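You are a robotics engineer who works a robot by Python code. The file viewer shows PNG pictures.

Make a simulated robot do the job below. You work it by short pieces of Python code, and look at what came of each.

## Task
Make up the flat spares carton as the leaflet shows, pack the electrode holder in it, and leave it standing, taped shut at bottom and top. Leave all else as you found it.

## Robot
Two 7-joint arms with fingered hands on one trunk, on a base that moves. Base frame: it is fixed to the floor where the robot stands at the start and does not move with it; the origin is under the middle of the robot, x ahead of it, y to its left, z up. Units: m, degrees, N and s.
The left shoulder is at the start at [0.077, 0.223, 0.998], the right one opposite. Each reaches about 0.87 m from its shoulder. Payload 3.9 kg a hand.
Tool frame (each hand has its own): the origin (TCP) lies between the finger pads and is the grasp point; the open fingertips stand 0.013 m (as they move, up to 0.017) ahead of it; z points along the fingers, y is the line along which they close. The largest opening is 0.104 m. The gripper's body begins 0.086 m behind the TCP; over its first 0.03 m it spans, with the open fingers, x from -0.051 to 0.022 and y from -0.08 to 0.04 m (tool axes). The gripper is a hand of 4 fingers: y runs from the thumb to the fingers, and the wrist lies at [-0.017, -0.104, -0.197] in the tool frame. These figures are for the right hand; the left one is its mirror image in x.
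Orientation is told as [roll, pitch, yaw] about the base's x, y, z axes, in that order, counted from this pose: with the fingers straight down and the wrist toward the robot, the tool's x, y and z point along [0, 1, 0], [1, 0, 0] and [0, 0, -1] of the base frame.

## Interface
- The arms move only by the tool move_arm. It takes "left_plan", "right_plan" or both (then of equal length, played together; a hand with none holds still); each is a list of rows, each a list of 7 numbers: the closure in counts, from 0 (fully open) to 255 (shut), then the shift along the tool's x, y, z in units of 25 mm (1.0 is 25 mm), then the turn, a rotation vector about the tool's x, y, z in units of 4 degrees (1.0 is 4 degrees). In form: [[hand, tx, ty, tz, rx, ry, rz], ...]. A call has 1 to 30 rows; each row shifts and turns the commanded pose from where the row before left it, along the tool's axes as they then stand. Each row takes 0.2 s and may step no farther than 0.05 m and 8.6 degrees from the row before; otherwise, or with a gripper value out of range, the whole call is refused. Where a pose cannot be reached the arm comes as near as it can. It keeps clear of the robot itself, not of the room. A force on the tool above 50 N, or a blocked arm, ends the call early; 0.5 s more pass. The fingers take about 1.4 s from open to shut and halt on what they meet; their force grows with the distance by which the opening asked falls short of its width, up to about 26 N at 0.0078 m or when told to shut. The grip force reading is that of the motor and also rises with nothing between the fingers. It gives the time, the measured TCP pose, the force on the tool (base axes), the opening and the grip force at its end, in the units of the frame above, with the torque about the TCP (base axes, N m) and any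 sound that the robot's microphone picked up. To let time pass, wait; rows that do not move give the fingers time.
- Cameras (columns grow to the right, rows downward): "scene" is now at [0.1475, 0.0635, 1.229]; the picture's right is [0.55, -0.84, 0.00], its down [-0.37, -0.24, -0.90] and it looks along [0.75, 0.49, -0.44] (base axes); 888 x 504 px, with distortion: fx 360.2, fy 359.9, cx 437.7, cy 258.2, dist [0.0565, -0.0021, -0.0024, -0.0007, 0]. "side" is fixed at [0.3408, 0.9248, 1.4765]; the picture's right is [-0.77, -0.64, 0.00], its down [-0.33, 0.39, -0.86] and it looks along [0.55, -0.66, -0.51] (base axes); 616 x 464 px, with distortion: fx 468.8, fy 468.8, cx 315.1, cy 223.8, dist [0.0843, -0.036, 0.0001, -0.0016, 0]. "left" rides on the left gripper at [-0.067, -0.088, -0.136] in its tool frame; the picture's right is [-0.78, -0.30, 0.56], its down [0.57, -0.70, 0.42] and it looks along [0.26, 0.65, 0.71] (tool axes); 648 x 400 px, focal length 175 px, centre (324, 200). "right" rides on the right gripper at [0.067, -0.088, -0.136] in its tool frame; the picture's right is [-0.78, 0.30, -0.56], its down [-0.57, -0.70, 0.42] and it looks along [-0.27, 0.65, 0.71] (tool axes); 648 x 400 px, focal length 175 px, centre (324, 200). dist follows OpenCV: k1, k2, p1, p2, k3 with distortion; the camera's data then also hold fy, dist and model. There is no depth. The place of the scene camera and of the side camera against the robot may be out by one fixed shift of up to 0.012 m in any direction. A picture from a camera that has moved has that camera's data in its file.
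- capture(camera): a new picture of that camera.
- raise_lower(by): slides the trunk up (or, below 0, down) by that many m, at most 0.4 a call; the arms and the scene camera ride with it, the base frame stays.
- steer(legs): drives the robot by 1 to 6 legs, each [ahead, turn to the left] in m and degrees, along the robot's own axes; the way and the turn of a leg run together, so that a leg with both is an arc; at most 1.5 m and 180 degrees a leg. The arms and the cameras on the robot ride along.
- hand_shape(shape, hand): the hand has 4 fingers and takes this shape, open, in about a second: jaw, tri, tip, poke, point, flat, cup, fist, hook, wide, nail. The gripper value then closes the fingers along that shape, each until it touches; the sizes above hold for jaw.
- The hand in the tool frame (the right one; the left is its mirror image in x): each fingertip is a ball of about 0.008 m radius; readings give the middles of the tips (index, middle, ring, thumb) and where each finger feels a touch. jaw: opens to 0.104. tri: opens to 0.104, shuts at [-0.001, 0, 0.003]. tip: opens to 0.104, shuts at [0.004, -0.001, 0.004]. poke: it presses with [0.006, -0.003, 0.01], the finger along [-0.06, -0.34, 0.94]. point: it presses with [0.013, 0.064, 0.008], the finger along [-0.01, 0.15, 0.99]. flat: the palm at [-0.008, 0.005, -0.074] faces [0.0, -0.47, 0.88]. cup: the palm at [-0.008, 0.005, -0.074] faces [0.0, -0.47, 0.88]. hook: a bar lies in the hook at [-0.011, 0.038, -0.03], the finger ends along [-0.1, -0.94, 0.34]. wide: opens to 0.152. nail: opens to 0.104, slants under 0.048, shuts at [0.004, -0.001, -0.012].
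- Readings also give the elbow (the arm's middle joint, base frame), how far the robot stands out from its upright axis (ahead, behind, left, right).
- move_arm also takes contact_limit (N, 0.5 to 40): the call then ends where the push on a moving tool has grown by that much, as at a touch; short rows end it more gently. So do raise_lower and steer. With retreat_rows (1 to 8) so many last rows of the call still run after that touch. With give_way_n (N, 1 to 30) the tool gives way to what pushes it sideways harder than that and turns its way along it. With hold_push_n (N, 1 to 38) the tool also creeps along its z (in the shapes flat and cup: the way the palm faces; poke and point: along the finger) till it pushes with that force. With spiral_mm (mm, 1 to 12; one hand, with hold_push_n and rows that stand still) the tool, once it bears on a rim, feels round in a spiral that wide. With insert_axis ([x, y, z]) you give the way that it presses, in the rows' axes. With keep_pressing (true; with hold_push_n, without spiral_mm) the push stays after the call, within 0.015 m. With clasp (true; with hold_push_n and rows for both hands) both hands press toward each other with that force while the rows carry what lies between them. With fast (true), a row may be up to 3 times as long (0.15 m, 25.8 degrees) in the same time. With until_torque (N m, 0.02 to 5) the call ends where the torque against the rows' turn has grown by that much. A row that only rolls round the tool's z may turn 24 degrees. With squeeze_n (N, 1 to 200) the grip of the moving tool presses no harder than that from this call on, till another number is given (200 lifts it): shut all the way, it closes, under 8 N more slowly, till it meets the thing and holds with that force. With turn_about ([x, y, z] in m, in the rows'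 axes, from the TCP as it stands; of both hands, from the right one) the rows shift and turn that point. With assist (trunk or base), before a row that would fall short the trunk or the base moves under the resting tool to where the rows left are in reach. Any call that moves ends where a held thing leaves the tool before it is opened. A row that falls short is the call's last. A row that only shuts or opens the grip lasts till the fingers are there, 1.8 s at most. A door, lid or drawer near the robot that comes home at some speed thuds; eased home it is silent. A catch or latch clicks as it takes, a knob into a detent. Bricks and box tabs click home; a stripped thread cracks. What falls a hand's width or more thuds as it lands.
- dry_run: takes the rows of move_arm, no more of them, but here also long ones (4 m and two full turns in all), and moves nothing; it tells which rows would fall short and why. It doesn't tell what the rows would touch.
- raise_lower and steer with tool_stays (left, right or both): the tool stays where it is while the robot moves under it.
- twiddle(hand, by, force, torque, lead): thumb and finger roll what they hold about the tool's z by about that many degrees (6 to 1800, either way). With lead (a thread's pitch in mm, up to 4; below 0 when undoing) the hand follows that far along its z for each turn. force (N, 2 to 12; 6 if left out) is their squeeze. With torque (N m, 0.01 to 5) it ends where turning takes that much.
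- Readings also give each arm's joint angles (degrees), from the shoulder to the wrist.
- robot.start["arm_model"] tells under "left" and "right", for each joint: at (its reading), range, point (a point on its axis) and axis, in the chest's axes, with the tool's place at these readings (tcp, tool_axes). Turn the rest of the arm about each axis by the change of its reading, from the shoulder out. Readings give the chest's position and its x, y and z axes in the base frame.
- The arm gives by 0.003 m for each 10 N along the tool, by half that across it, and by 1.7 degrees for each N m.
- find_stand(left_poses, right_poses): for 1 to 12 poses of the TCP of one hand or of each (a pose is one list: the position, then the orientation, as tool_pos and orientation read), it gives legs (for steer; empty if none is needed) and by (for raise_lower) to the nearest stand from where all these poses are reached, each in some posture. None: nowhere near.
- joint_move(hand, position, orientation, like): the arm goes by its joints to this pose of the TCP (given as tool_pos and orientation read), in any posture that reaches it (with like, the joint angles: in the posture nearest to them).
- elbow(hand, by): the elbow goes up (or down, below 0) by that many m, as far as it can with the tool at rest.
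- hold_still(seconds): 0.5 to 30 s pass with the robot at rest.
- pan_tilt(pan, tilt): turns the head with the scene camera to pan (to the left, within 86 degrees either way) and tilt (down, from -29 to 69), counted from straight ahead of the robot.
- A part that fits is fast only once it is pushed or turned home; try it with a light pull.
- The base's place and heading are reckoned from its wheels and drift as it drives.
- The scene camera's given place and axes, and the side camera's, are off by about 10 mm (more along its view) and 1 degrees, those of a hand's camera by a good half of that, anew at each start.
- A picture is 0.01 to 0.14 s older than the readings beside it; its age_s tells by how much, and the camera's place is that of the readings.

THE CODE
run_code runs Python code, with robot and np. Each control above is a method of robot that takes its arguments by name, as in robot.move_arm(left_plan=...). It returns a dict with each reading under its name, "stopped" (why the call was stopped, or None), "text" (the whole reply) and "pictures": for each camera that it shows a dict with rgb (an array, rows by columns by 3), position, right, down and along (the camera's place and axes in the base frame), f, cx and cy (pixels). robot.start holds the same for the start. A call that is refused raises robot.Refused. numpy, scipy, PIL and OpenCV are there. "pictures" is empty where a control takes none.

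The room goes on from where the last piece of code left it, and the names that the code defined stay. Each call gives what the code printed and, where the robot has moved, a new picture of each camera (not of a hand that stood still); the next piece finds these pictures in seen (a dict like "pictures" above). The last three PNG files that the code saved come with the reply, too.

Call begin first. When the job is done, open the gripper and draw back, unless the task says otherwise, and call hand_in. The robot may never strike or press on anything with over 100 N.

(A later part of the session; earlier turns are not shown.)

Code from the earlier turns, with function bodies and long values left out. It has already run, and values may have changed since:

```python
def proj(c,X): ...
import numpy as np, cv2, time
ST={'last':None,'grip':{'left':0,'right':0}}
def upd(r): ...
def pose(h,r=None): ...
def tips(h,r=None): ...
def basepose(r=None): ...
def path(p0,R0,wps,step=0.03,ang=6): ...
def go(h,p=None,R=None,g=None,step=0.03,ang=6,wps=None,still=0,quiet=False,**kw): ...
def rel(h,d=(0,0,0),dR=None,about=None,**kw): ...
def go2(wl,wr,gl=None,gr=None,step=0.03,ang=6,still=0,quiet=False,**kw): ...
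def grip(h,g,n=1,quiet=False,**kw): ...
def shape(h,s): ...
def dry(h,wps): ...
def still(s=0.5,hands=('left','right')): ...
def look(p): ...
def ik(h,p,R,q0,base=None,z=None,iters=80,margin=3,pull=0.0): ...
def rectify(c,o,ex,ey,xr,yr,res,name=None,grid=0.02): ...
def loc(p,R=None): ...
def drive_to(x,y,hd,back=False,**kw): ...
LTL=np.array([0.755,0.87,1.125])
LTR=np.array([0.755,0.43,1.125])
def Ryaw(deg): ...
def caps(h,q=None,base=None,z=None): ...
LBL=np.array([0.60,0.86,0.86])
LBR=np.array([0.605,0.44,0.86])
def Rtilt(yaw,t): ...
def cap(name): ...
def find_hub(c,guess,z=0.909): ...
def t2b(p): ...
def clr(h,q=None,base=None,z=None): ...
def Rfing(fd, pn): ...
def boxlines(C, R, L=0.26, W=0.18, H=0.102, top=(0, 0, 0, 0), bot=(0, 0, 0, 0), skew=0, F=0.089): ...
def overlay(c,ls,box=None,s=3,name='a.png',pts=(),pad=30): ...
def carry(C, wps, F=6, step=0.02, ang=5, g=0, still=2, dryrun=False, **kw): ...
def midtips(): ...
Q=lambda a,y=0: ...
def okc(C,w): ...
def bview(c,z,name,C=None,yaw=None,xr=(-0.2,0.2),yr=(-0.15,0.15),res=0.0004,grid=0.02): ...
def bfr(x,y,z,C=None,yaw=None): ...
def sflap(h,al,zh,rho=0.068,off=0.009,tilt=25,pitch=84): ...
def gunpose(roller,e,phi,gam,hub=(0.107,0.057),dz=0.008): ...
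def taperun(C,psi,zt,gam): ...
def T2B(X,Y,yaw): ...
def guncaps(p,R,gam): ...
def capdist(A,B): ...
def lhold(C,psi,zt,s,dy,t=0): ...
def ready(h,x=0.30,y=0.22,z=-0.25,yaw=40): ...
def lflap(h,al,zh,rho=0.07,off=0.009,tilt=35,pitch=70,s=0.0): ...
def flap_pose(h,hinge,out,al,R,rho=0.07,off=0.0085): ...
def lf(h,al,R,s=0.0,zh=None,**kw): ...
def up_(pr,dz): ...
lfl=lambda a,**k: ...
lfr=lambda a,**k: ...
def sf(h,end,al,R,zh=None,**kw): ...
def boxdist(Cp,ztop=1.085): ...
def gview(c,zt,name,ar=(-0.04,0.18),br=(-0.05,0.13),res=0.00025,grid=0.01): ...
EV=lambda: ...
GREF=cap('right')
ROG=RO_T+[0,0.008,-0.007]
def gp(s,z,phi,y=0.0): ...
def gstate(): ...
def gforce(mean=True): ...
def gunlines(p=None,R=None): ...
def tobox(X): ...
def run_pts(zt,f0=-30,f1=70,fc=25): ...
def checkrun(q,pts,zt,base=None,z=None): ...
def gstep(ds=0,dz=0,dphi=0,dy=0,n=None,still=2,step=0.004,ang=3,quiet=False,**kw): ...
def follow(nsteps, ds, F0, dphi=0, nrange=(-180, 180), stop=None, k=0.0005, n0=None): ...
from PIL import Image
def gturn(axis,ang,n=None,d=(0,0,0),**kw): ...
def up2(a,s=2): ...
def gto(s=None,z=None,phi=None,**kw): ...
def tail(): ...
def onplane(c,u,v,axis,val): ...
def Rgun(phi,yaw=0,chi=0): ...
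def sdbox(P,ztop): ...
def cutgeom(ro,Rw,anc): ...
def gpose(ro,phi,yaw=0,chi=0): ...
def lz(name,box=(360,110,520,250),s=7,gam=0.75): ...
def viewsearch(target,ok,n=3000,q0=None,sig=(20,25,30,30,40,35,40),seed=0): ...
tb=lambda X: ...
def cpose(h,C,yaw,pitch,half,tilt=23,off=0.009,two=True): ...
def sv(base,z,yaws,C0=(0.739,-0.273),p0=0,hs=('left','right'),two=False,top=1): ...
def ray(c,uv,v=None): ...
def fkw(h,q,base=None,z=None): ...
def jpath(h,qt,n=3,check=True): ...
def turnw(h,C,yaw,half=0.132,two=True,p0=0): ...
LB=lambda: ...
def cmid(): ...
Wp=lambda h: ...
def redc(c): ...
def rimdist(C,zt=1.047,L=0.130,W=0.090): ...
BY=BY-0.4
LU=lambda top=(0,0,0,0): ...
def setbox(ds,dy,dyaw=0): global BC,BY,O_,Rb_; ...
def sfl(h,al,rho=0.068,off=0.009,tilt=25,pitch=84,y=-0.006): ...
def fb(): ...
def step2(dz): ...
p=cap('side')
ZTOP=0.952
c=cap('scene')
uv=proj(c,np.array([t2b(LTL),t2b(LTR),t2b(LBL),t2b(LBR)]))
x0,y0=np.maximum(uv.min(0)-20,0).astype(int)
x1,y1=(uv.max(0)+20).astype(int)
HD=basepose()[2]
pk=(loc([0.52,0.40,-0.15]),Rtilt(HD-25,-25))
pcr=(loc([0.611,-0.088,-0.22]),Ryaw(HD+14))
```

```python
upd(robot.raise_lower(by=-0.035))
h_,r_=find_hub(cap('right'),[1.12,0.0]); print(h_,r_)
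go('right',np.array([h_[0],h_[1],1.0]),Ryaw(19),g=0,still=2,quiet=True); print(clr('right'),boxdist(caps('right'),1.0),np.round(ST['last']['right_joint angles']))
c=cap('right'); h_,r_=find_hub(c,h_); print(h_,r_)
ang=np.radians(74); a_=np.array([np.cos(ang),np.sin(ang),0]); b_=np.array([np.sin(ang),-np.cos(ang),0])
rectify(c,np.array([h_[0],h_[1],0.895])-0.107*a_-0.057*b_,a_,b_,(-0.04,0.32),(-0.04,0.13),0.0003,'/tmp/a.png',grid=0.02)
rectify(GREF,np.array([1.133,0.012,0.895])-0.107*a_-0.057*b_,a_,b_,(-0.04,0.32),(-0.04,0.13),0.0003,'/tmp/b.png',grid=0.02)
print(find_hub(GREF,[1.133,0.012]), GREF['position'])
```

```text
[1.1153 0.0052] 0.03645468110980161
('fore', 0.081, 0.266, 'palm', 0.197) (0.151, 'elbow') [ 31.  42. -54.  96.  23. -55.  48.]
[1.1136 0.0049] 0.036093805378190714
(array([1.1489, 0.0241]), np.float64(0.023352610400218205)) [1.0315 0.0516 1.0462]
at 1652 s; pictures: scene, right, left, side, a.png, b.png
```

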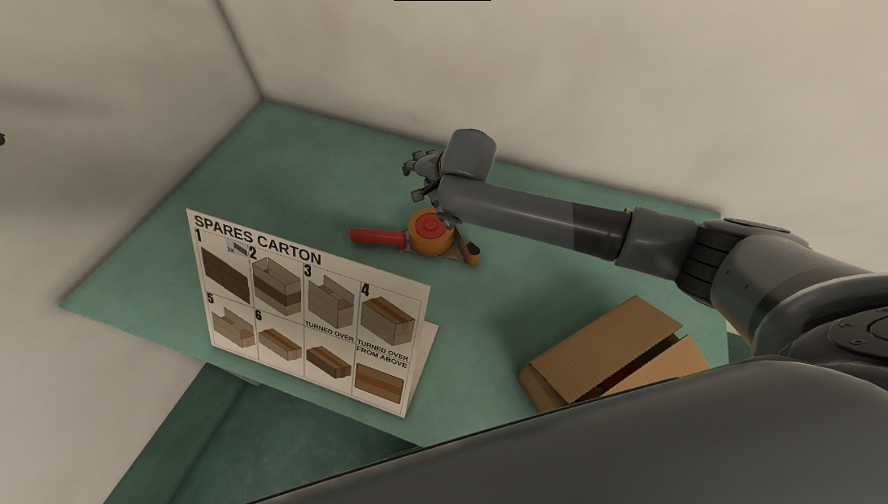

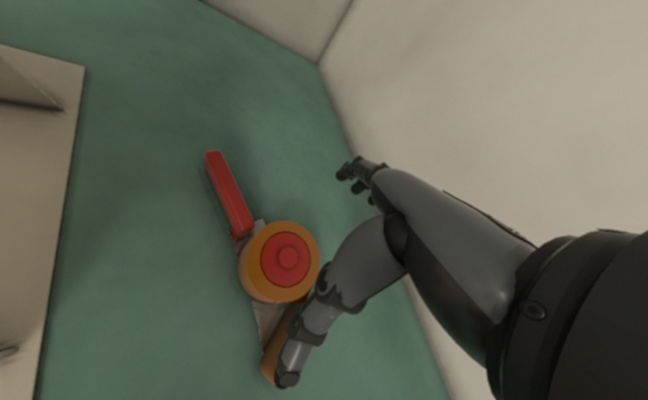

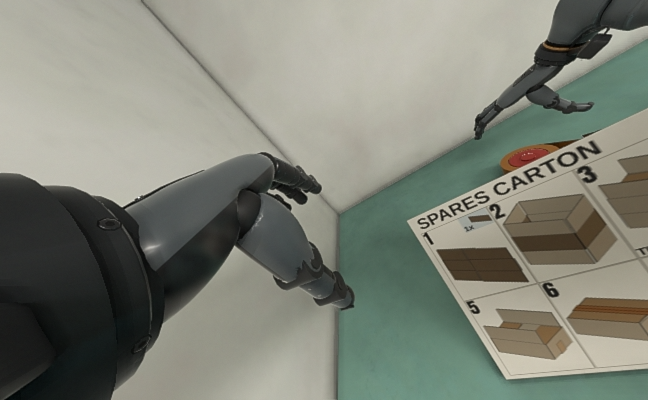

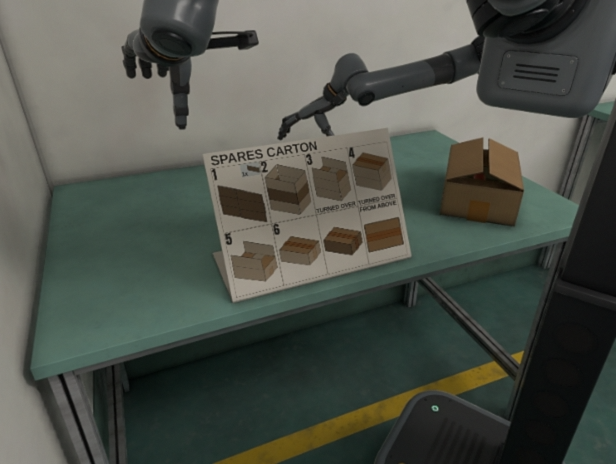

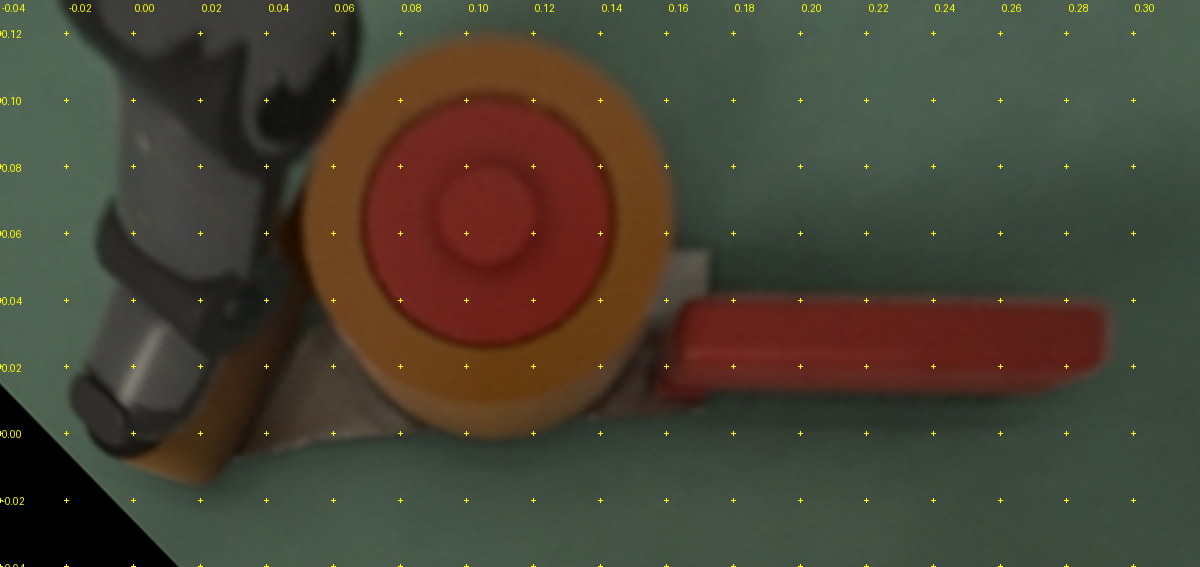

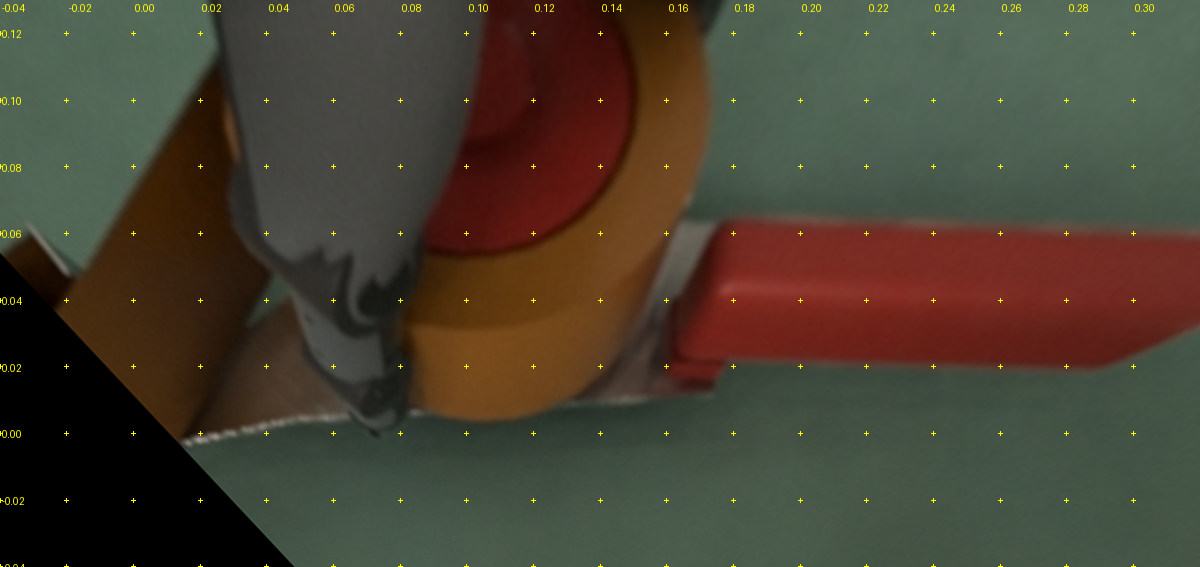

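```python
Rg2=Ryaw(19.8); PG2=np.array([h_[0],h_[1],0.873])+Rg2@np.array([0.005,-0.006,0]); print(PG2)
go('right',PG2+[0,0,0.05],Rg2,g=0,step=0.015,quiet=True); print(clr('right'),boxdist(caps('right'),1.0))
go('right',PG2,Rg2,g=0,step=0.006,contact_limit=5,still=2); print(clr('right'),boxdist(caps('right'),1.0))
r=grip('right',255,n=3); print(r.get('right_touch'))
rel('right',(0,0,0.04),g=255,step=0.008,still=3)
c=cap('right'); GREF2=c
Image.fromarray(np.hstack([up2(GREF['rgb'][40:400,190:440],3),up2(c['rgb'][40:400,190:440],3)])).save('/tmp/a.png')
```

```text
[1.1063 0.0076 0.873 ]
('fore', 0.066, 0.274, 'palm', 0.117) (0.105, 'elbow')
R p[1.1052 0.0075 0.8731] z[ 0.  0. -1.] y[0.94 0.34 0.01] F[-0.8  0.1 -0.2] T[ 0.02 -0.01  0.  ] gap 0.1517 gf 0.0 q[ 27  31 -59  74  12 -38  51]
  t 1658.9 stopped: None ['left_mean force: [0.11, 0.08, 0.06]', 'right_mean force: [-0.51, -0.35, -0.39]', "right joints allow a turn about the tool's z of: [100.0, -30.0]"]
('fore', 0.078, 0.276, 'palm', 0.069) (0.08, 'elbow')
R p[1.1108 0.0115 0.8777] z[ 0.03  0.01 -1.  ] y[0.94 0.34 0.03] F[6.4 1.6 4.4] T[ 0.2  -0.43 -0.08] gap 0.1008 gf 25.8 q[ 27  31 -58  74  10 -37  52]
  t 1662.3 stopped: None ['left_mean force: [-0.1, -0.16, -0.01]', 'right_mean force: [2.98, 0.75, 2.13]', 'right_touch: [[0.0123, 0.057, -0.0243], [-0.01, 0.061, 0.0001], [-0.032, 0.0586, -0.0226], [0.0008, -0.0418, -0.0312]]', "right joints allow a turn about the tool's z of: [100.0, -30.0]"]
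[[0.0123, 0.057, -0.0243], [-0.01, 0.061, 0.0001], [-0.032, 0.0586, -0.0226], [0.0008, -0.0418, -0.0312]]
R p[1.1087 0.0083 0.9125] z[ 0.  0. -1.] y[0.94 0.34 0.  ] F[ 0.2  0.5 -4.7] T[-0.05  0.01  0.  ] gap 0.1006 gf 26.4 q[ 28  35 -58  83  15 -43  49]
  t 1664.7 stopped: None ['left_mean force: [0.1, 0.16, -0.23]', 'right_mean force: [-0.2, -0.25, -3.89]', 'right_touch: [[0.0118, 0.0562, -0.0231], [-0.01, 0.0593, 0.0005], [-0.0321, 0.0584, -0.0222], [0.0004, -0.0431, -0.0311]]', "right joints allow a turn about the tool's z of: [110.0, -30.0]"]
at 1666 s; pictures: scene, right, side, a.png
```

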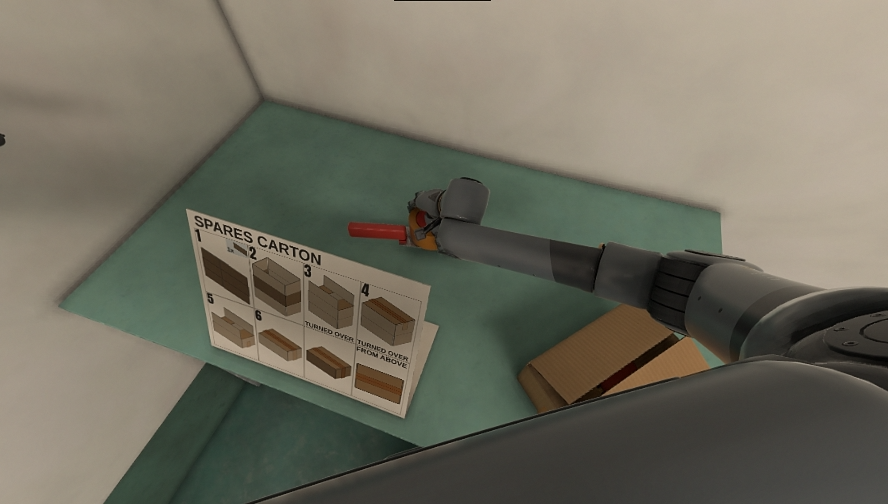

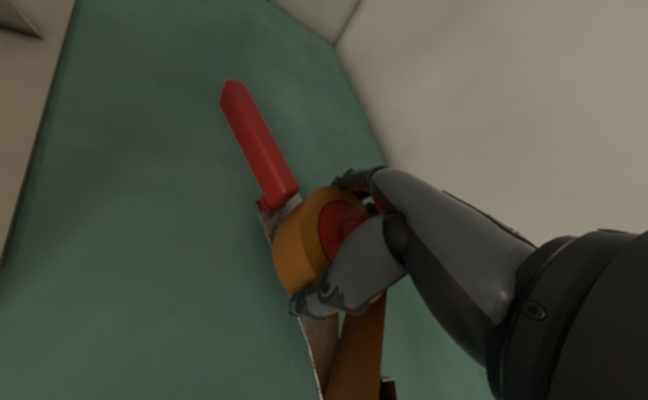

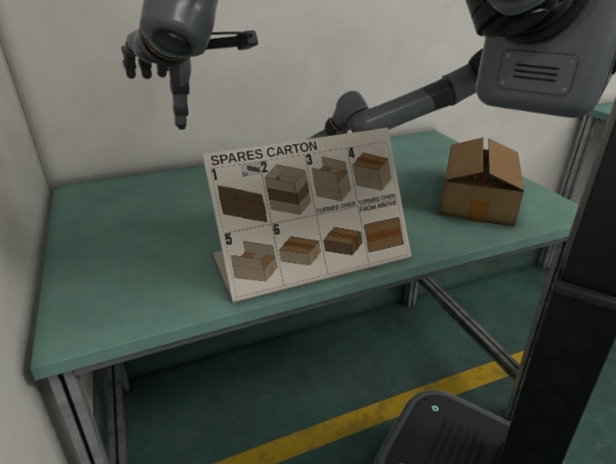

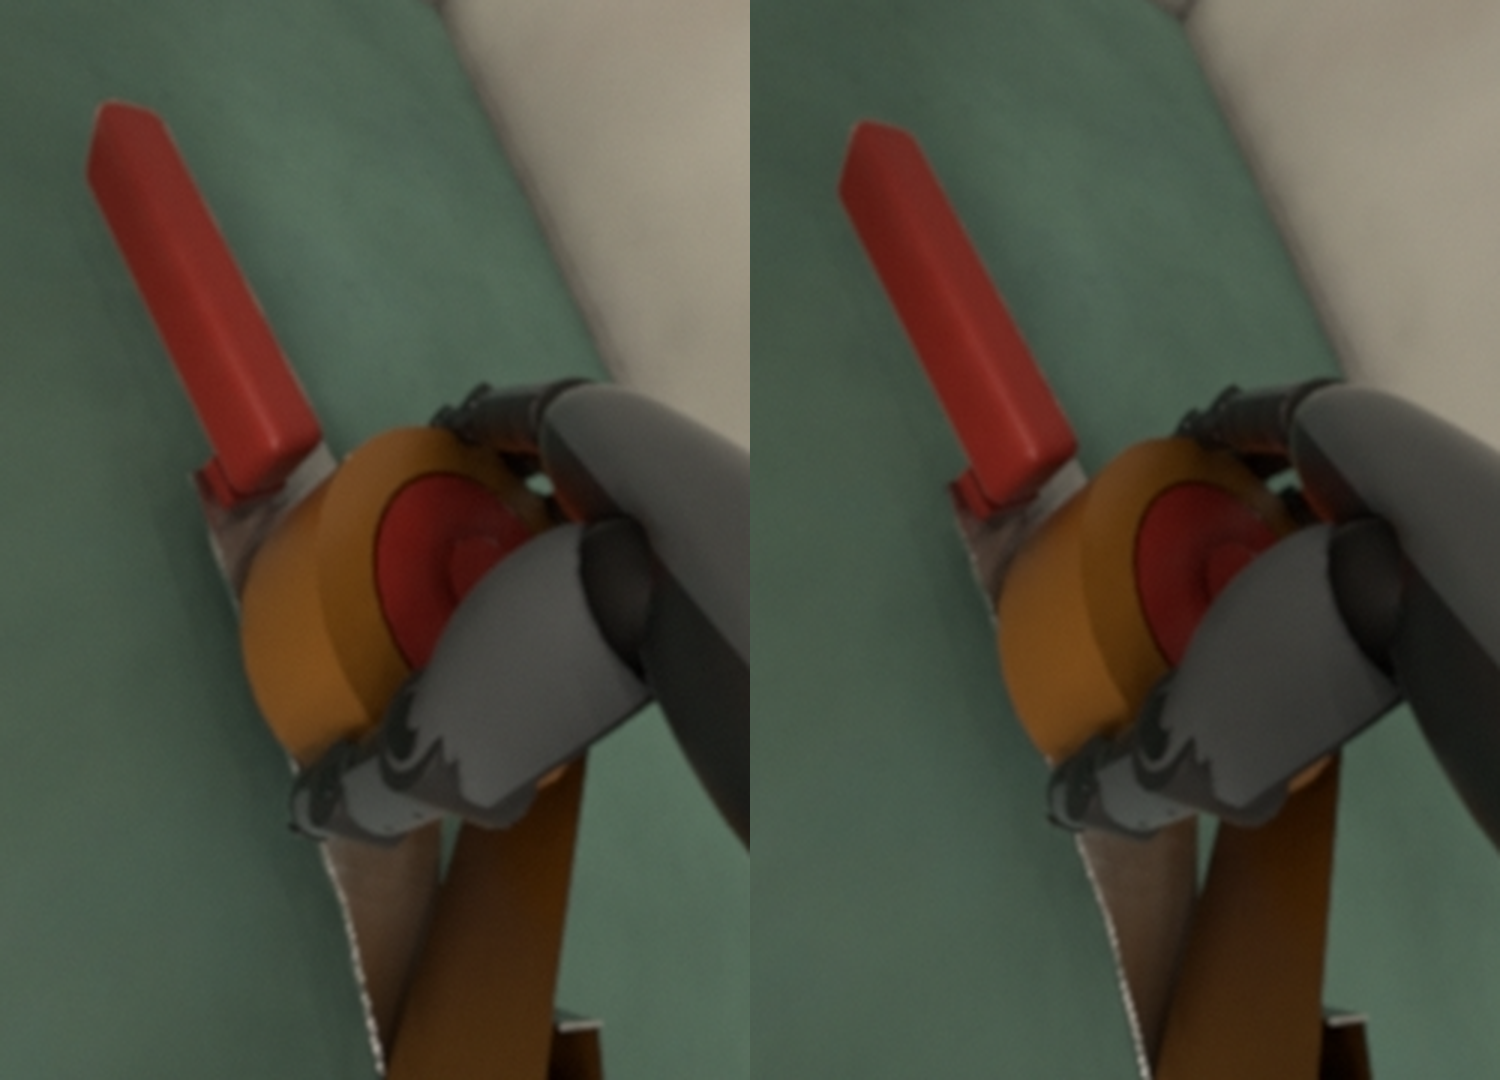

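```python
go('right',np.array([1.115,0.04,1.20]),Ryaw(19.8),g=255,step=0.025,quiet=True); print(clr('right'))
upd(robot.raise_lower(by=0.04))
drive_to(*T2B(0.310,0.105,-7),back=True); look(bfr(0,0,0.95))
print(ST['last']['right_finger_gap'],ST['last']['right_touch'],np.round(ST['last']['right_joint angles']),ST['last']['chest position'],tobox(pose('right')[0]))
RUN=[(0.19,ZTOP+0.12,-25),(0.19,ZTOP-0.062,-30),(0.146,ZTOP-0.062,-30),(0.146,ZTOP,-15),(0.132,ZTOP+0.012,0),(0.08,ZTOP+0.012,10),(0,ZTOP+0.012,24),(-0.11,ZTOP+0.012,41),(-0.144,ZTOP,48),(-0.144,ZTOP-0.062,48),(-0.147,ZTOP-0.054,33.5),(-0.2,ZTOP-0.04,45)]
for z in (1.34,1.38,1.42):
    print('chest',z); q=np.array([-4,14,-30,106,26,20,39.])
    for s_,z_,ph in RUN:
        q,e,_=ik('right',*gp(s_,z_,ph),q,z=z); C=caps('right',q,z=z); cl_=clr('right',q,z=z)
        print((s_,round(z_,3),ph),q.round().astype(int),'%.3f'%e,boxdist(C,ZTOP),cl_[3:],tobox(C['fore'][1]))
```

```text
('fore', 0.206, 0.286, 'upper', 0.385)
[[0, 29.93021535319349], [-0.21238436327651855, 0], [0, -70.8302153531935]] [  0.329   -0.0611 -35.1   ] None ['right_touch: [[0.0122, 0.057, -0.0223], [-0.0111, 0.0606, -0.0009], [-0.0331, 0.0578, -0.0211], [0.0005, -0.0415, -0.0298]]']
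0.1015 [[0.011, 0.0567, -0.0215], [-0.0112, 0.0594, -0.0013], [-0.0332, 0.058, -0.0211], [0.0008, -0.042, -0.0289]] [ 45.  46. -44. 113.  39. -79.  48.] [0.33, -0.0611, 1.4575] [ 0.209 -0.033  1.241]
chest 1.34
(0.19, 1.072, -25) [  9  -3  -6 101  33 -16  50] 0.000 (0.144, 'hand') ('elbow', 0.162) [ 0.129 -0.159  1.145]
(0.19, 0.89, -30) [ 18  19 -35  68  57  22  57] 0.000 (0.02, 'fore') ('hand', 0.043) [ 0.133 -0.156  0.962]
(0.146, 0.89, -30) [ 10  15 -31  77  57  19  49] 0.000 (0.015, 'hand') ('wrist', 0.036) [ 0.092 -0.16   0.969]
(0.146, 0.952, -15) [  5  15 -28  91  51  17  38] 0.000 (0.029, 'hand') ('wrist', 0.093) [ 0.077 -0.165  1.024]
(0.132, 0.964, 0) [  4  19 -34  95  44  27  34] 0.000 (0.034, 'hand') ('wrist', 0.097) [ 0.047 -0.168  1.02 ]
(0.08, 0.964, 10) [ -1  19 -40 100  37  33  26] 0.000 (0.034, 'hand') ('wrist', 0.091) [-0.012 -0.172  1.011]
(0, 0.964, 24) [ -8  19 -49 104  26  41  15] 0.000 (0.031, 'hand') ('wrist', 0.081) [-0.1   -0.179  0.997]
(-0.11, 0.964, 41) [-14  17 -63 103  11  49  -2] 0.000 (0.025, 'hand') ('wrist', 0.073) [-0.214 -0.19   0.98 ]
(-0.144, 0.952, 48) [-15  16 -67  98   6  53  -8] 0.000 (0.032, 'hand') ('wrist', 0.067) [-0.248 -0.195  0.96 ]
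(-0.144, 0.89, 48) [-11  12 -68  83   9  63  -8] 0.000 (0.017, 'palm') ('hand', 0.022) [-0.248 -0.194  0.898]
(-0.147, 0.898, 33.5) [-14  12 -66  89  15  59   0] 0.000 (0.008, 'palm') ('hand', 0.035) [-0.248 -0.189  0.926]
(-0.2, 0.912, 45) [-17  11 -72  88   7  60 -11] 0.000 (0.068, 'hand') ('hand', 0.069) [-0.302 -0.197  0.928]
chest 1.38
(0.19, 1.072, -25) [  8   3 -10  96  37  -8  50] 0.000 (0.144, 'hand') ('elbow', 0.189) [ 0.129 -0.159  1.146]
(0.19, 0.89, -30) [ 24  17 -43  53  55  32  66] 0.000 (0.016, 'fore') ('hand', 0.043) [ 0.13  -0.153  0.953]
(0.146, 0.89, -30) [ 15  16 -39  65  55  29  57] 0.000 (0.015, 'hand') ('wrist', 0.036) [ 0.089 -0.156  0.962]
(0.146, 0.952, -15) [  9  18 -34  82  50  26  44] 0.000 (0.029, 'hand') ('wrist', 0.093) [ 0.075 -0.162  1.019]
(0.132, 0.964, 0) [  7  19 -38  86  42  34  38] 0.000 (0.034, 'hand') ('wrist', 0.097) [ 0.047 -0.165  1.017]
(0.08, 0.964, 10) [  1  19 -42  91  35  40  29] 0.000 (0.034, 'hand') ('wrist', 0.091) [-0.013 -0.17   1.008]
(0, 0.964, 24) [ -6  17 -51  95  24  48  17] 0.000 (0.031, 'hand') ('wrist', 0.081) [-0.1   -0.178  0.995]
(-0.11, 0.964, 41) [-13  15 -63  94  10  56   0] 0.000 (0.025, 'hand') ('wrist', 0.073) [-0.214 -0.189  0.979]
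(-0.144, 0.952, 48) [-13  13 -67  88   6  60  -7] 0.000 (0.032, 'hand') ('wrist', 0.067) [-0.248 -0.194  0.959]
(-0.144, 0.89, 48) [ -9   8 -68  71   9  71  -7] 0.000 (0.017, 'palm') ('hand', 0.022) [-0.248 -0.194  0.898]
(-0.147, 0.898, 33.5) [-12   9 -65  78  15  66   2] 0.000 (0.008, 'palm') ('hand', 0.035) [-0.249 -0.188  0.925]
(-0.2, 0.912, 45) [-15   7 -71  77   7  67  -9] 0.000 (0.068, 'hand') ('hand', 0.069) [-0.303 -0.196  0.927]
chest 1.42
(0.19, 1.072, -25) [  9   8 -16  89  41   1  51] 0.000 (0.144, 'hand') ('elbow', 0.218) [ 0.129 -0.159  1.144]
(0.19, 0.89, -30) [ 36   6 -61  20  61  49  81] 0.000 (0.014, 'wrist') ('wrist', 0.039) [ 0.128 -0.151  0.938]
(0.146, 0.89, -30) [ 19   4 -29  42  27  37  77] 0.000 (0.014, 'fore') ('wrist', 0.036) [ 0.084 -0.151  0.942]
(0.146, 0.952, -15) [  8   6 -25  66  18  32  66] 0.000 (0.029, 'hand') ('wrist', 0.093) [ 0.072 -0.154  0.998]
(0.132, 0.964, 0) [  5   6 -27  70  12  40  57] 0.000 (0.034, 'wrist') ('wrist', 0.097) [ 0.047 -0.156  0.998]
(0.08, 0.964, 10) [ -3   4 -31  75   6  46  48] 0.000 (0.033, 'fore') ('wrist', 0.091) [-0.012 -0.16   0.991]
(0, 0.964, 24) [-12   2 -38  79  -3  55  35] 0.000 (0.031, 'hand') ('wrist', 0.081) [-0.1   -0.166  0.979]
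(-0.11, 0.964, 41) [-22   0 -48  78 -15  65  17] 0.000 (0.025, 'hand') ('wrist', 0.073) [-0.215 -0.178  0.965]
(-0.144, 0.952, 48) [-22  -1 -51  72 -18  70   8] 0.000 (0.032, 'hand') ('wrist', 0.067) [-0.249 -0.183  0.947]
(-0.144, 0.89, 48) [-14  -6 -50  51 -13  82   4] 0.000 (0.017, 'palm') ('hand', 0.021) [-0.25  -0.186  0.888]
(-0.147, 0.898, 33.5) [-18  -6 -48  59  -9  75  16] 0.000 (0.008, 'palm') ('hand', 0.035) [-0.251 -0.178  0.913]
(-0.2, 0.912, 45) [-22  -7 -53  58 -16  78   3] 0.000 (0.068, 'hand') ('hand', 0.069) [-0.305 -0.187  0.917]
at 1681 s; pictures: scene, right, left, side
```

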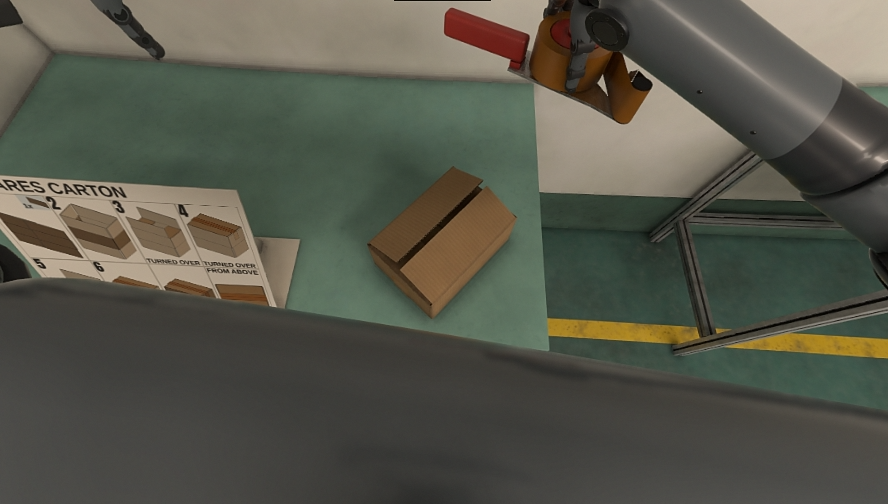

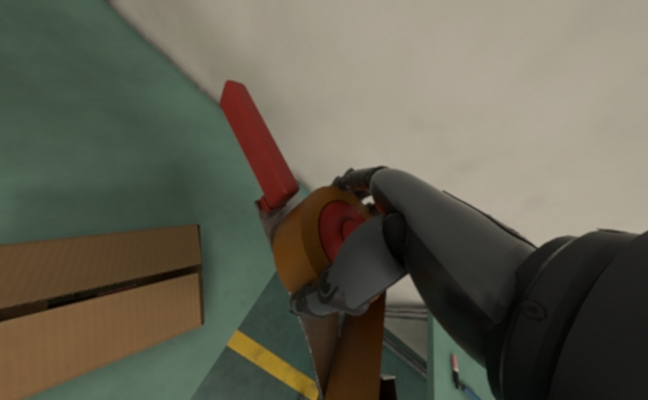

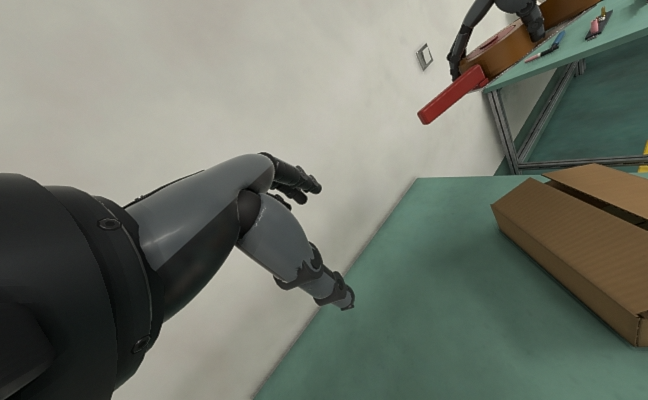

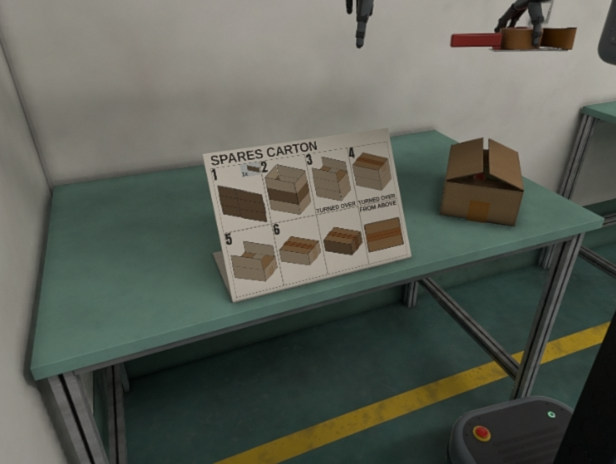

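```python
WR=[gp(0.20,1.16,-10)]
print(dry('right',WR)[:60])
q=np.array(ST['last']['right_joint angles']); p0,R0_=pose('right')
for p_,R_ in path(p0,R0_,WR,step=0.06,ang=20):
    q,e,_=ik('right',p_,R_,q); print(q.round(0),round(float(e),3),boxdist(guncaps(p_,R_,55),1.0),capdist(caps('left'),guncaps(p_,R_,55)))
go('right',wps=WR,g=255,step=0.03,ang=5,still=1)
RH1=Rtilt(BY-45,-2.5); RH2=Rtilt(BY-70,-2.5)
q=np.array(ST['last']['left_joint angles'])
for tg_,R_ in ((bfr(-0.04,0.03,1.17),RH1),):
    print(dry('left',[(tg_,R_)])[:60]); p0,R0_=pose('left')
    for p_,R__ in path(p0,R0_,[(tg_,R_)],step=0.08,ang=20):
        q,e,_=ik('left',p_,R__,q); print(q.round(0),round(float(e),3),clr('left',q),capdist(caps('left',q),guncaps(*pose('right'),55)))
for tg_,R_ in ((bfr(-0.02,0,0.962),RH1),(bfr(0.06,0,0.962),RH2),(bfr(-0.035,0.06,0.962),RH2)):
    q,e,_=ik('left',tg_,R_,q,z=1.377); print(q.round(0),round(float(e),3),clr('left',q,z=1.377))
```

```text
every row is in reach
right fingertips at the last pose, as 
[ 35.  47. -38. 115.  34. -63.  55.] 0.0 (0.182, 'nose') (0.321, 'palm', 'handle')
[ 24.  44. -32. 114.  27. -45.  61.] 0.0 (0.153, 'nose') (0.34, 'palm', 'handle')
[ 15.  34. -26. 110.  18. -28.  66.] 0.0 (0.136, 'nose') (0.378, 'palm', 'handle')
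[ 10.  21. -21. 102.  13. -10.  68.] 0.0 (0.131, 'nose') (0.426, 'palm', 'handle')
[  9.   9. -17.  92.  15.   8.  67.] 0.0 (0.138, 'nose') (0.448, 'palm', 'roll')
R p[ 0.8282 -0.5254  1.2569] z[0.94 0.34 0.01] y[ 0.3  -0.86  0.42] F[ 0.7  0.7 -3.8] T[ 0.   -0.01 -0.01] gap 0.1016 gf 26.0 q[  9  10 -18  94  21   6  62]
  t 1688.4 stopped: None ['right_touch: [[0.0122, 0.0574, -0.0211], [-0.0107, 0.0604, -0.0008], [-0.033, 0.0574, -0.0195], [0.0008, -0.0424, -0.0283]]', "right joints allow a turn about the tool's z of: [30.0, -310.0]"]
every row is in reach
left fingertips at the last pose, as n
[ 53. 121. -66. 126. 153. -18. -56.] 0.0 ('palm', 0.217, 0.41, 'palm', 0.482) (0.387, 'palm', 'roll')
[ 46. 115. -58. 132. 136. -18. -44.] 0.0 ('palm', 0.198, 0.429, 'palm', 0.454) (0.326, 'palm', 'roll')
[ 42. 106. -55. 136. 113. -22. -29.] 0.0 ('palm', 0.191, 0.45, 'palm', 0.426) (0.264, 'palm', 'nose')
[ 44.  93. -57. 137.  96. -31. -20.] 0.0 ('palm', 0.202, 0.473, 'palm', 0.397) (0.206, 'palm', 'nose')
[ 47.  79. -61. 134.  87. -42. -18.] 0.0 ('hand', 0.231, 0.495, 'palm', 0.367) (0.16, 'palm', 'nose')
[ 40.  62. -73. 120.  67. -35. -15.] 0.0 ('elbow', 0.084, 0.499, 'palm', 0.159)
[ 55.  44. -73.  93. 102. -51. -59.] 0.0 ('elbow', 0.087, 0.392, 'palm', 0.159)
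[ 48.  62. -70. 107. 107. -50. -67.] 0.0 ('fore', 0.081, 0.426, 'palm', 0.159)
at 1689 s; pictures: scene, right, side
```

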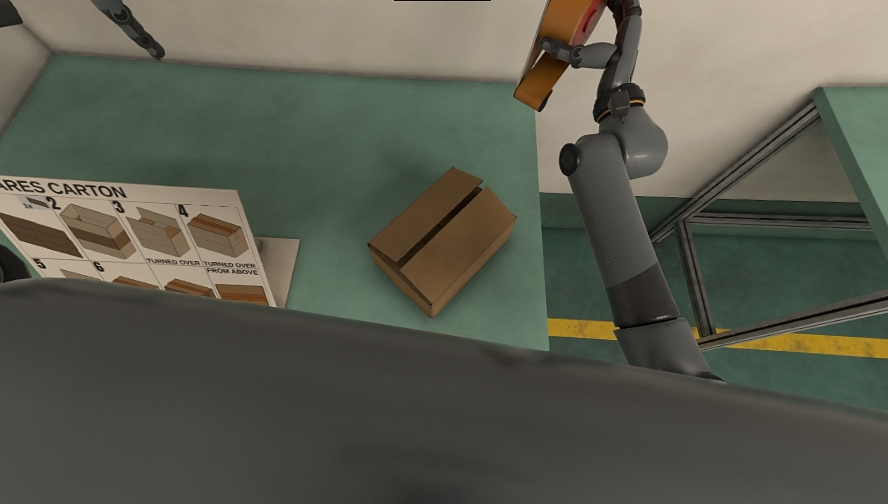

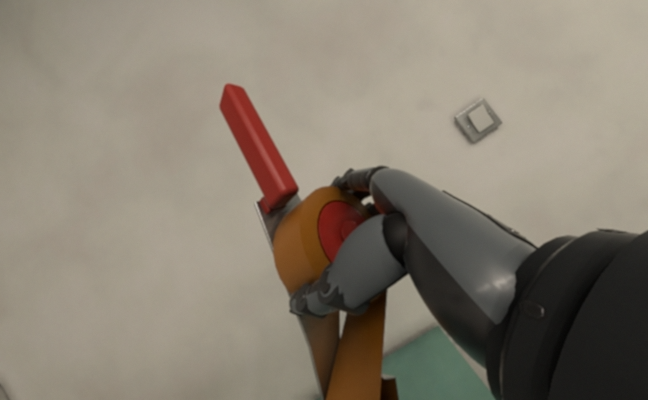

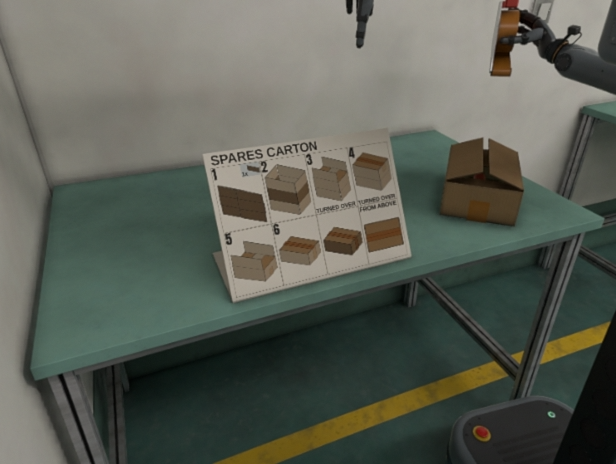

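```python
go('left',bfr(0.02,0.09,1.17),RH1,g=0,step=0.035,ang=7,quiet=True)
upd(robot.raise_lower(by=1.377-ST['last']['chest position'][2])); still(0.5)
print(clr('left'),ST['last']['chest position'])
c=cap('left'); bview(c,ZTOP,'/tmp/a.png'); overlay(c,gunlines(),s=6,name='/tmp/b.png',pad=15)
overlay(cap('right'),gunlines(),s=3,name='/tmp/c.png',box=(200,150,460,400))
```

```text
L p[ 0.8189 -0.262   1.0921] z[-0.02 -0.04 -1.  ] y[-0.39 -0.92  0.04] F[-0.1 -1.5  0.4] T[ 0.01 -0.01 -0.01] gap 0.0933 gf 0.0 q[ 60  72 -69 116 103 -43 -32]
R p[ 0.8291 -0.5258  1.1788] z[0.94 0.34 0.02] y[ 0.3  -0.86  0.42] F[-0.6  0.1 -4.1] T[ 0.03  0.01 -0.03] gap 0.1028 gf 25.7 q[  9  10 -18  93  16   8  66]
  t 1697.3 stopped: None ['left_mean force: [0.36, -0.24, -0.2]', 'right_mean force: [0.01, -0.04, -4.08]', 'right_touch: [[0.0113, 0.0563, -0.0212], [-0.011, 0.0596, -0.0011], [-0.0327, 0.058, -0.0197], [0.0005, -0.042, -0.0285]]']
('fore', 0.172, 0.411, 'palm', 0.291) [0.3302, -0.062, 1.3798]
at 1700 s; pictures: scene, right, left, side, a.png, b.png, c.png
```

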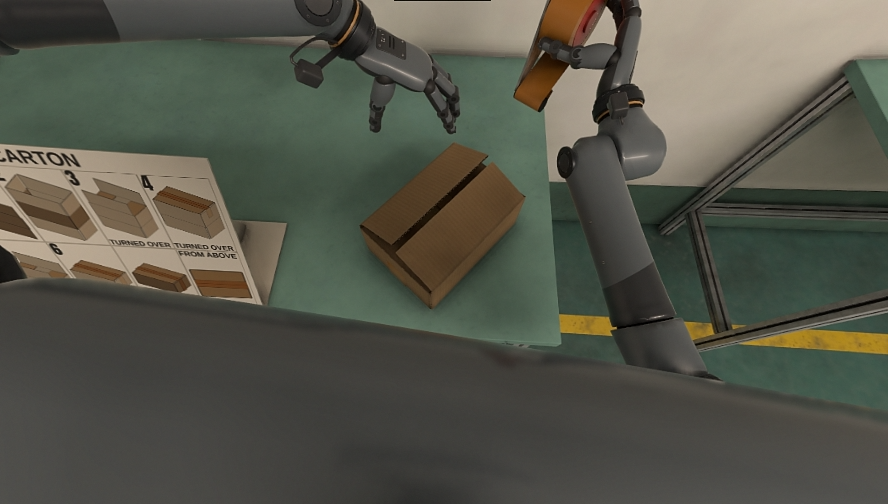

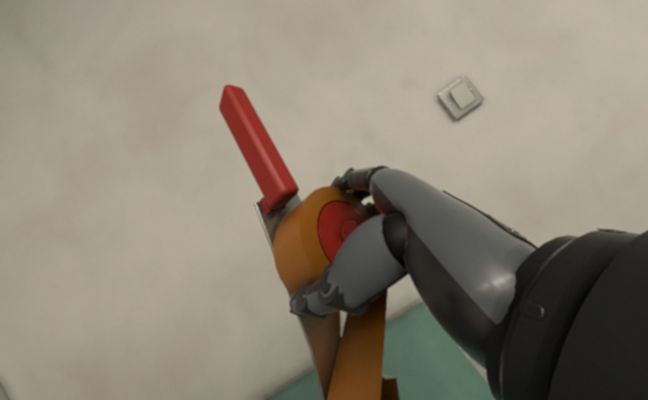

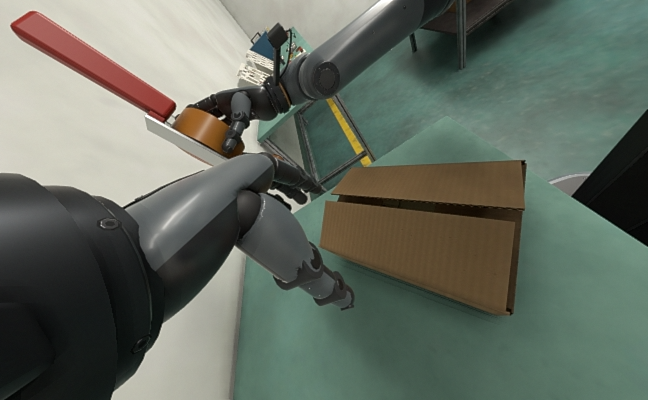

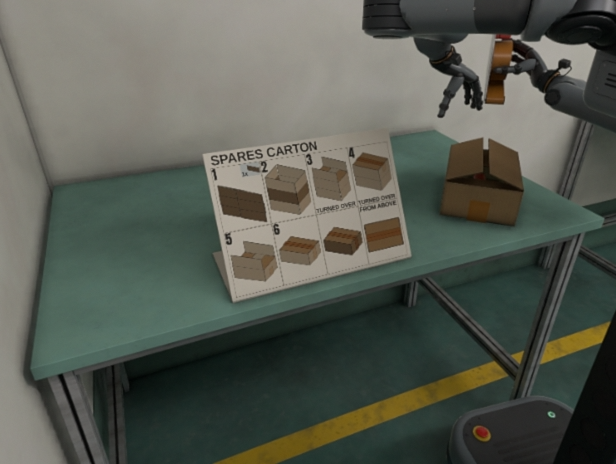

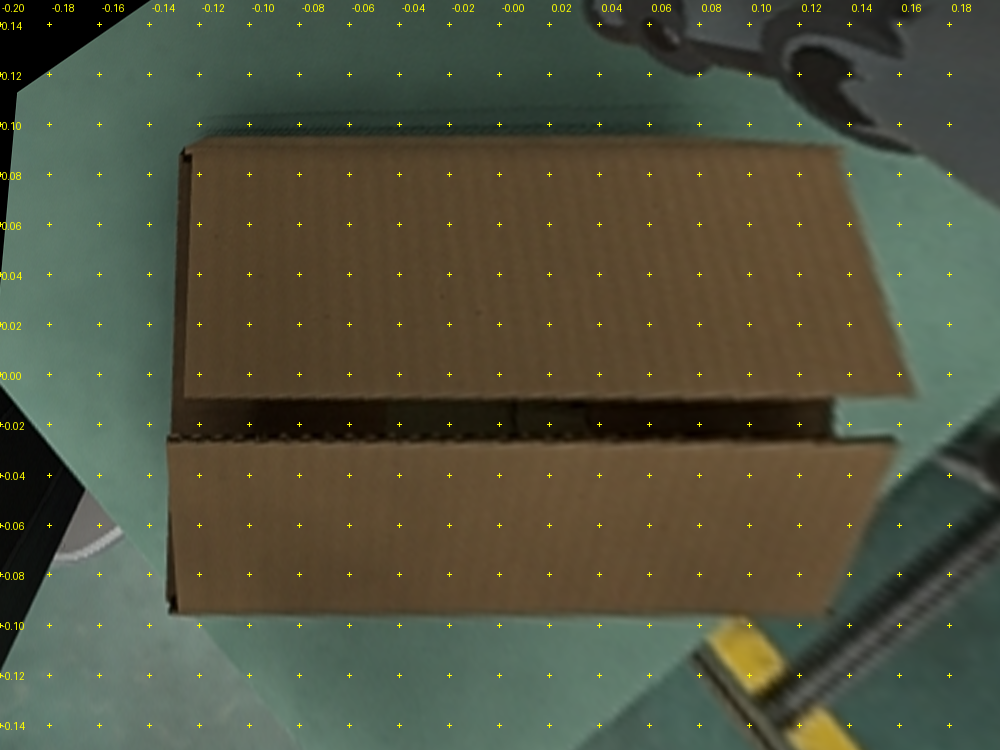

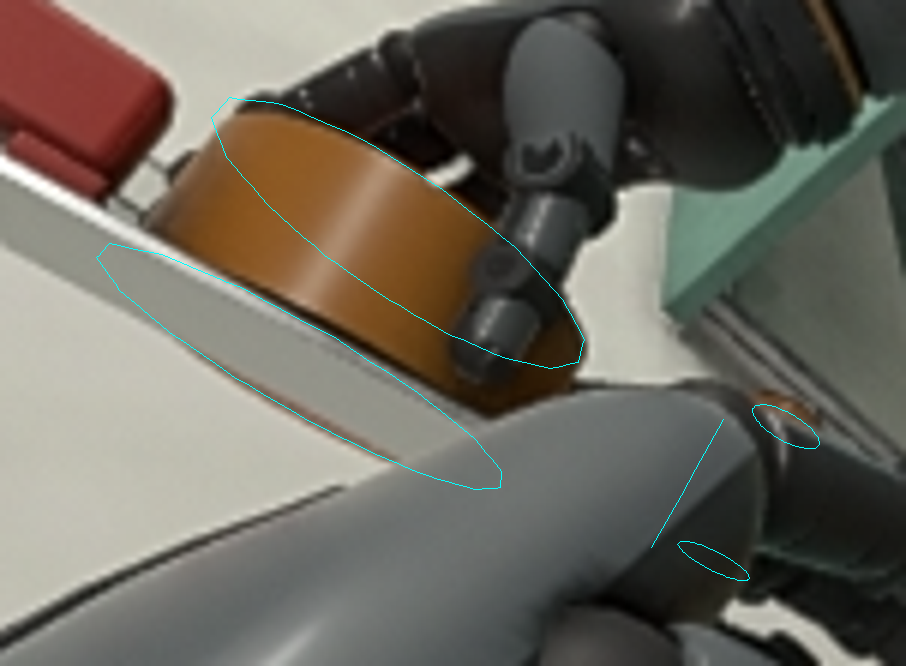

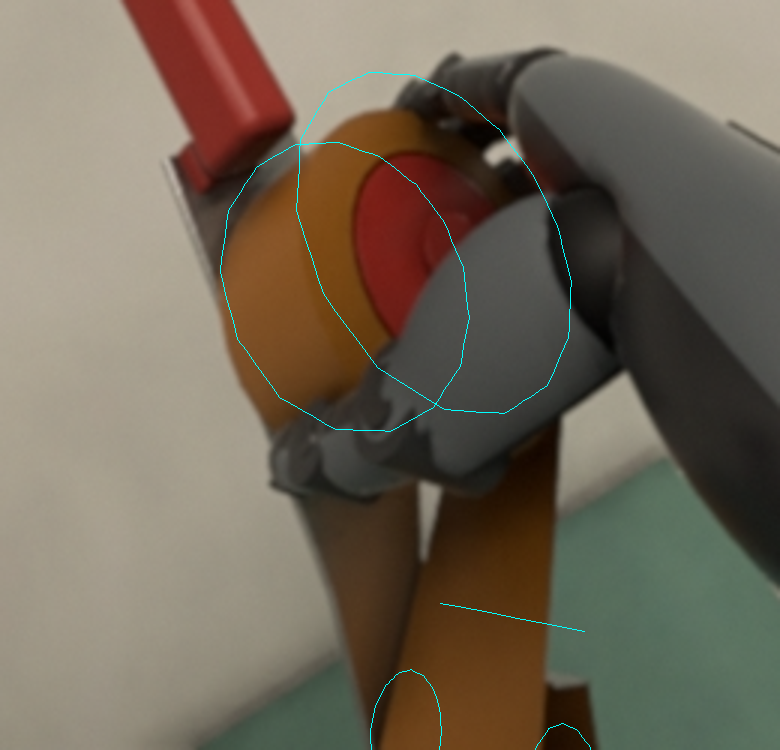

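```python
setbox(0.002,-0.002,0); ROG=ROG+np.array([-0.002,0,-0.003])
RH1=Rtilt(BY-45,-2.5); RH2=Rtilt(BY-70,-2.5)
go('left',bfr(-0.02,0,1.01),RH1,g=0,step=0.02,quiet=True); print([tobox(t) for t in tips('left')],clr('left'))
go('left',bfr(-0.02,0,0.966),RH1,g=0,step=0.004,contact_limit=12,still=1)
r=upd(robot.move_arm(left_plan=[[0,0,0,0,0,0,0]]*10,hold_push_n=15,keep_pressing=True))
print(tobox(r['left_tool_pos']),r['left_mean force'],r.get('left_touch'),[tobox(t) for t in tips('left')],clr('left'))
c=cap('left'); bview(c,ZTOP,'/tmp/a.png')
p=cap('side'); Image.fromarray(p['rgb'][100:240,420:560]).resize((980,980),Image.LANCZOS).save('/tmp/side_z.png')
```

```text
[ 0.7273 -0.2814  0.9   ] -68.3
[array([ 0.013, -0.049,  1.01 ]), array([ 0.031, -0.034,  1.008]), array([ 0.049, -0.017,  1.013]), array([-0.062,  0.044,  1.006])] ('fore', 0.117, 0.499, 'palm', 0.208)
L p[ 0.7197 -0.2623  0.9682] z[-0.01 -0.04 -1.  ] y[-0.4  -0.92  0.05] F[0.  1.1 6.7] T[ 0.01 -0.05  0.09] gap 0.0908 gf 0.0 q[ 48  63 -81 121  65 -30 -10]
  t 1707.7 stopped: None ['left_touch: [-, [0.0159, 0.0645, 0.0132], -, [-0.0041, -0.0634, 0.0094]]', 'right_touch: [[0.0122, 0.056, -0.0194], [-0.01, 0.0604, -0.0014], [-0.0329, 0.0577, -0.0195], [0.0003, -0.0422, -0.0291]]', "left joints allow a turn about the tool's z of: [190.0, -150.0]"]
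[-0.018 -0.002  0.964] [0.55, 0.99, 12.64] [None, [0.0112, 0.0612, 0.0125], None, [-0.0035, -0.0651, 0.0084]] [array([ 0.015, -0.052,  0.963]), array([ 0.031, -0.036,  0.963]), array([ 0.05 , -0.02 ,  0.967]), array([-0.059,  0.039,  0.961])] ('elbow', 0.088, 0.499, 'palm', 0.161)
at 1713 s; pictures: scene, left, side, a.png, side_z.png
```

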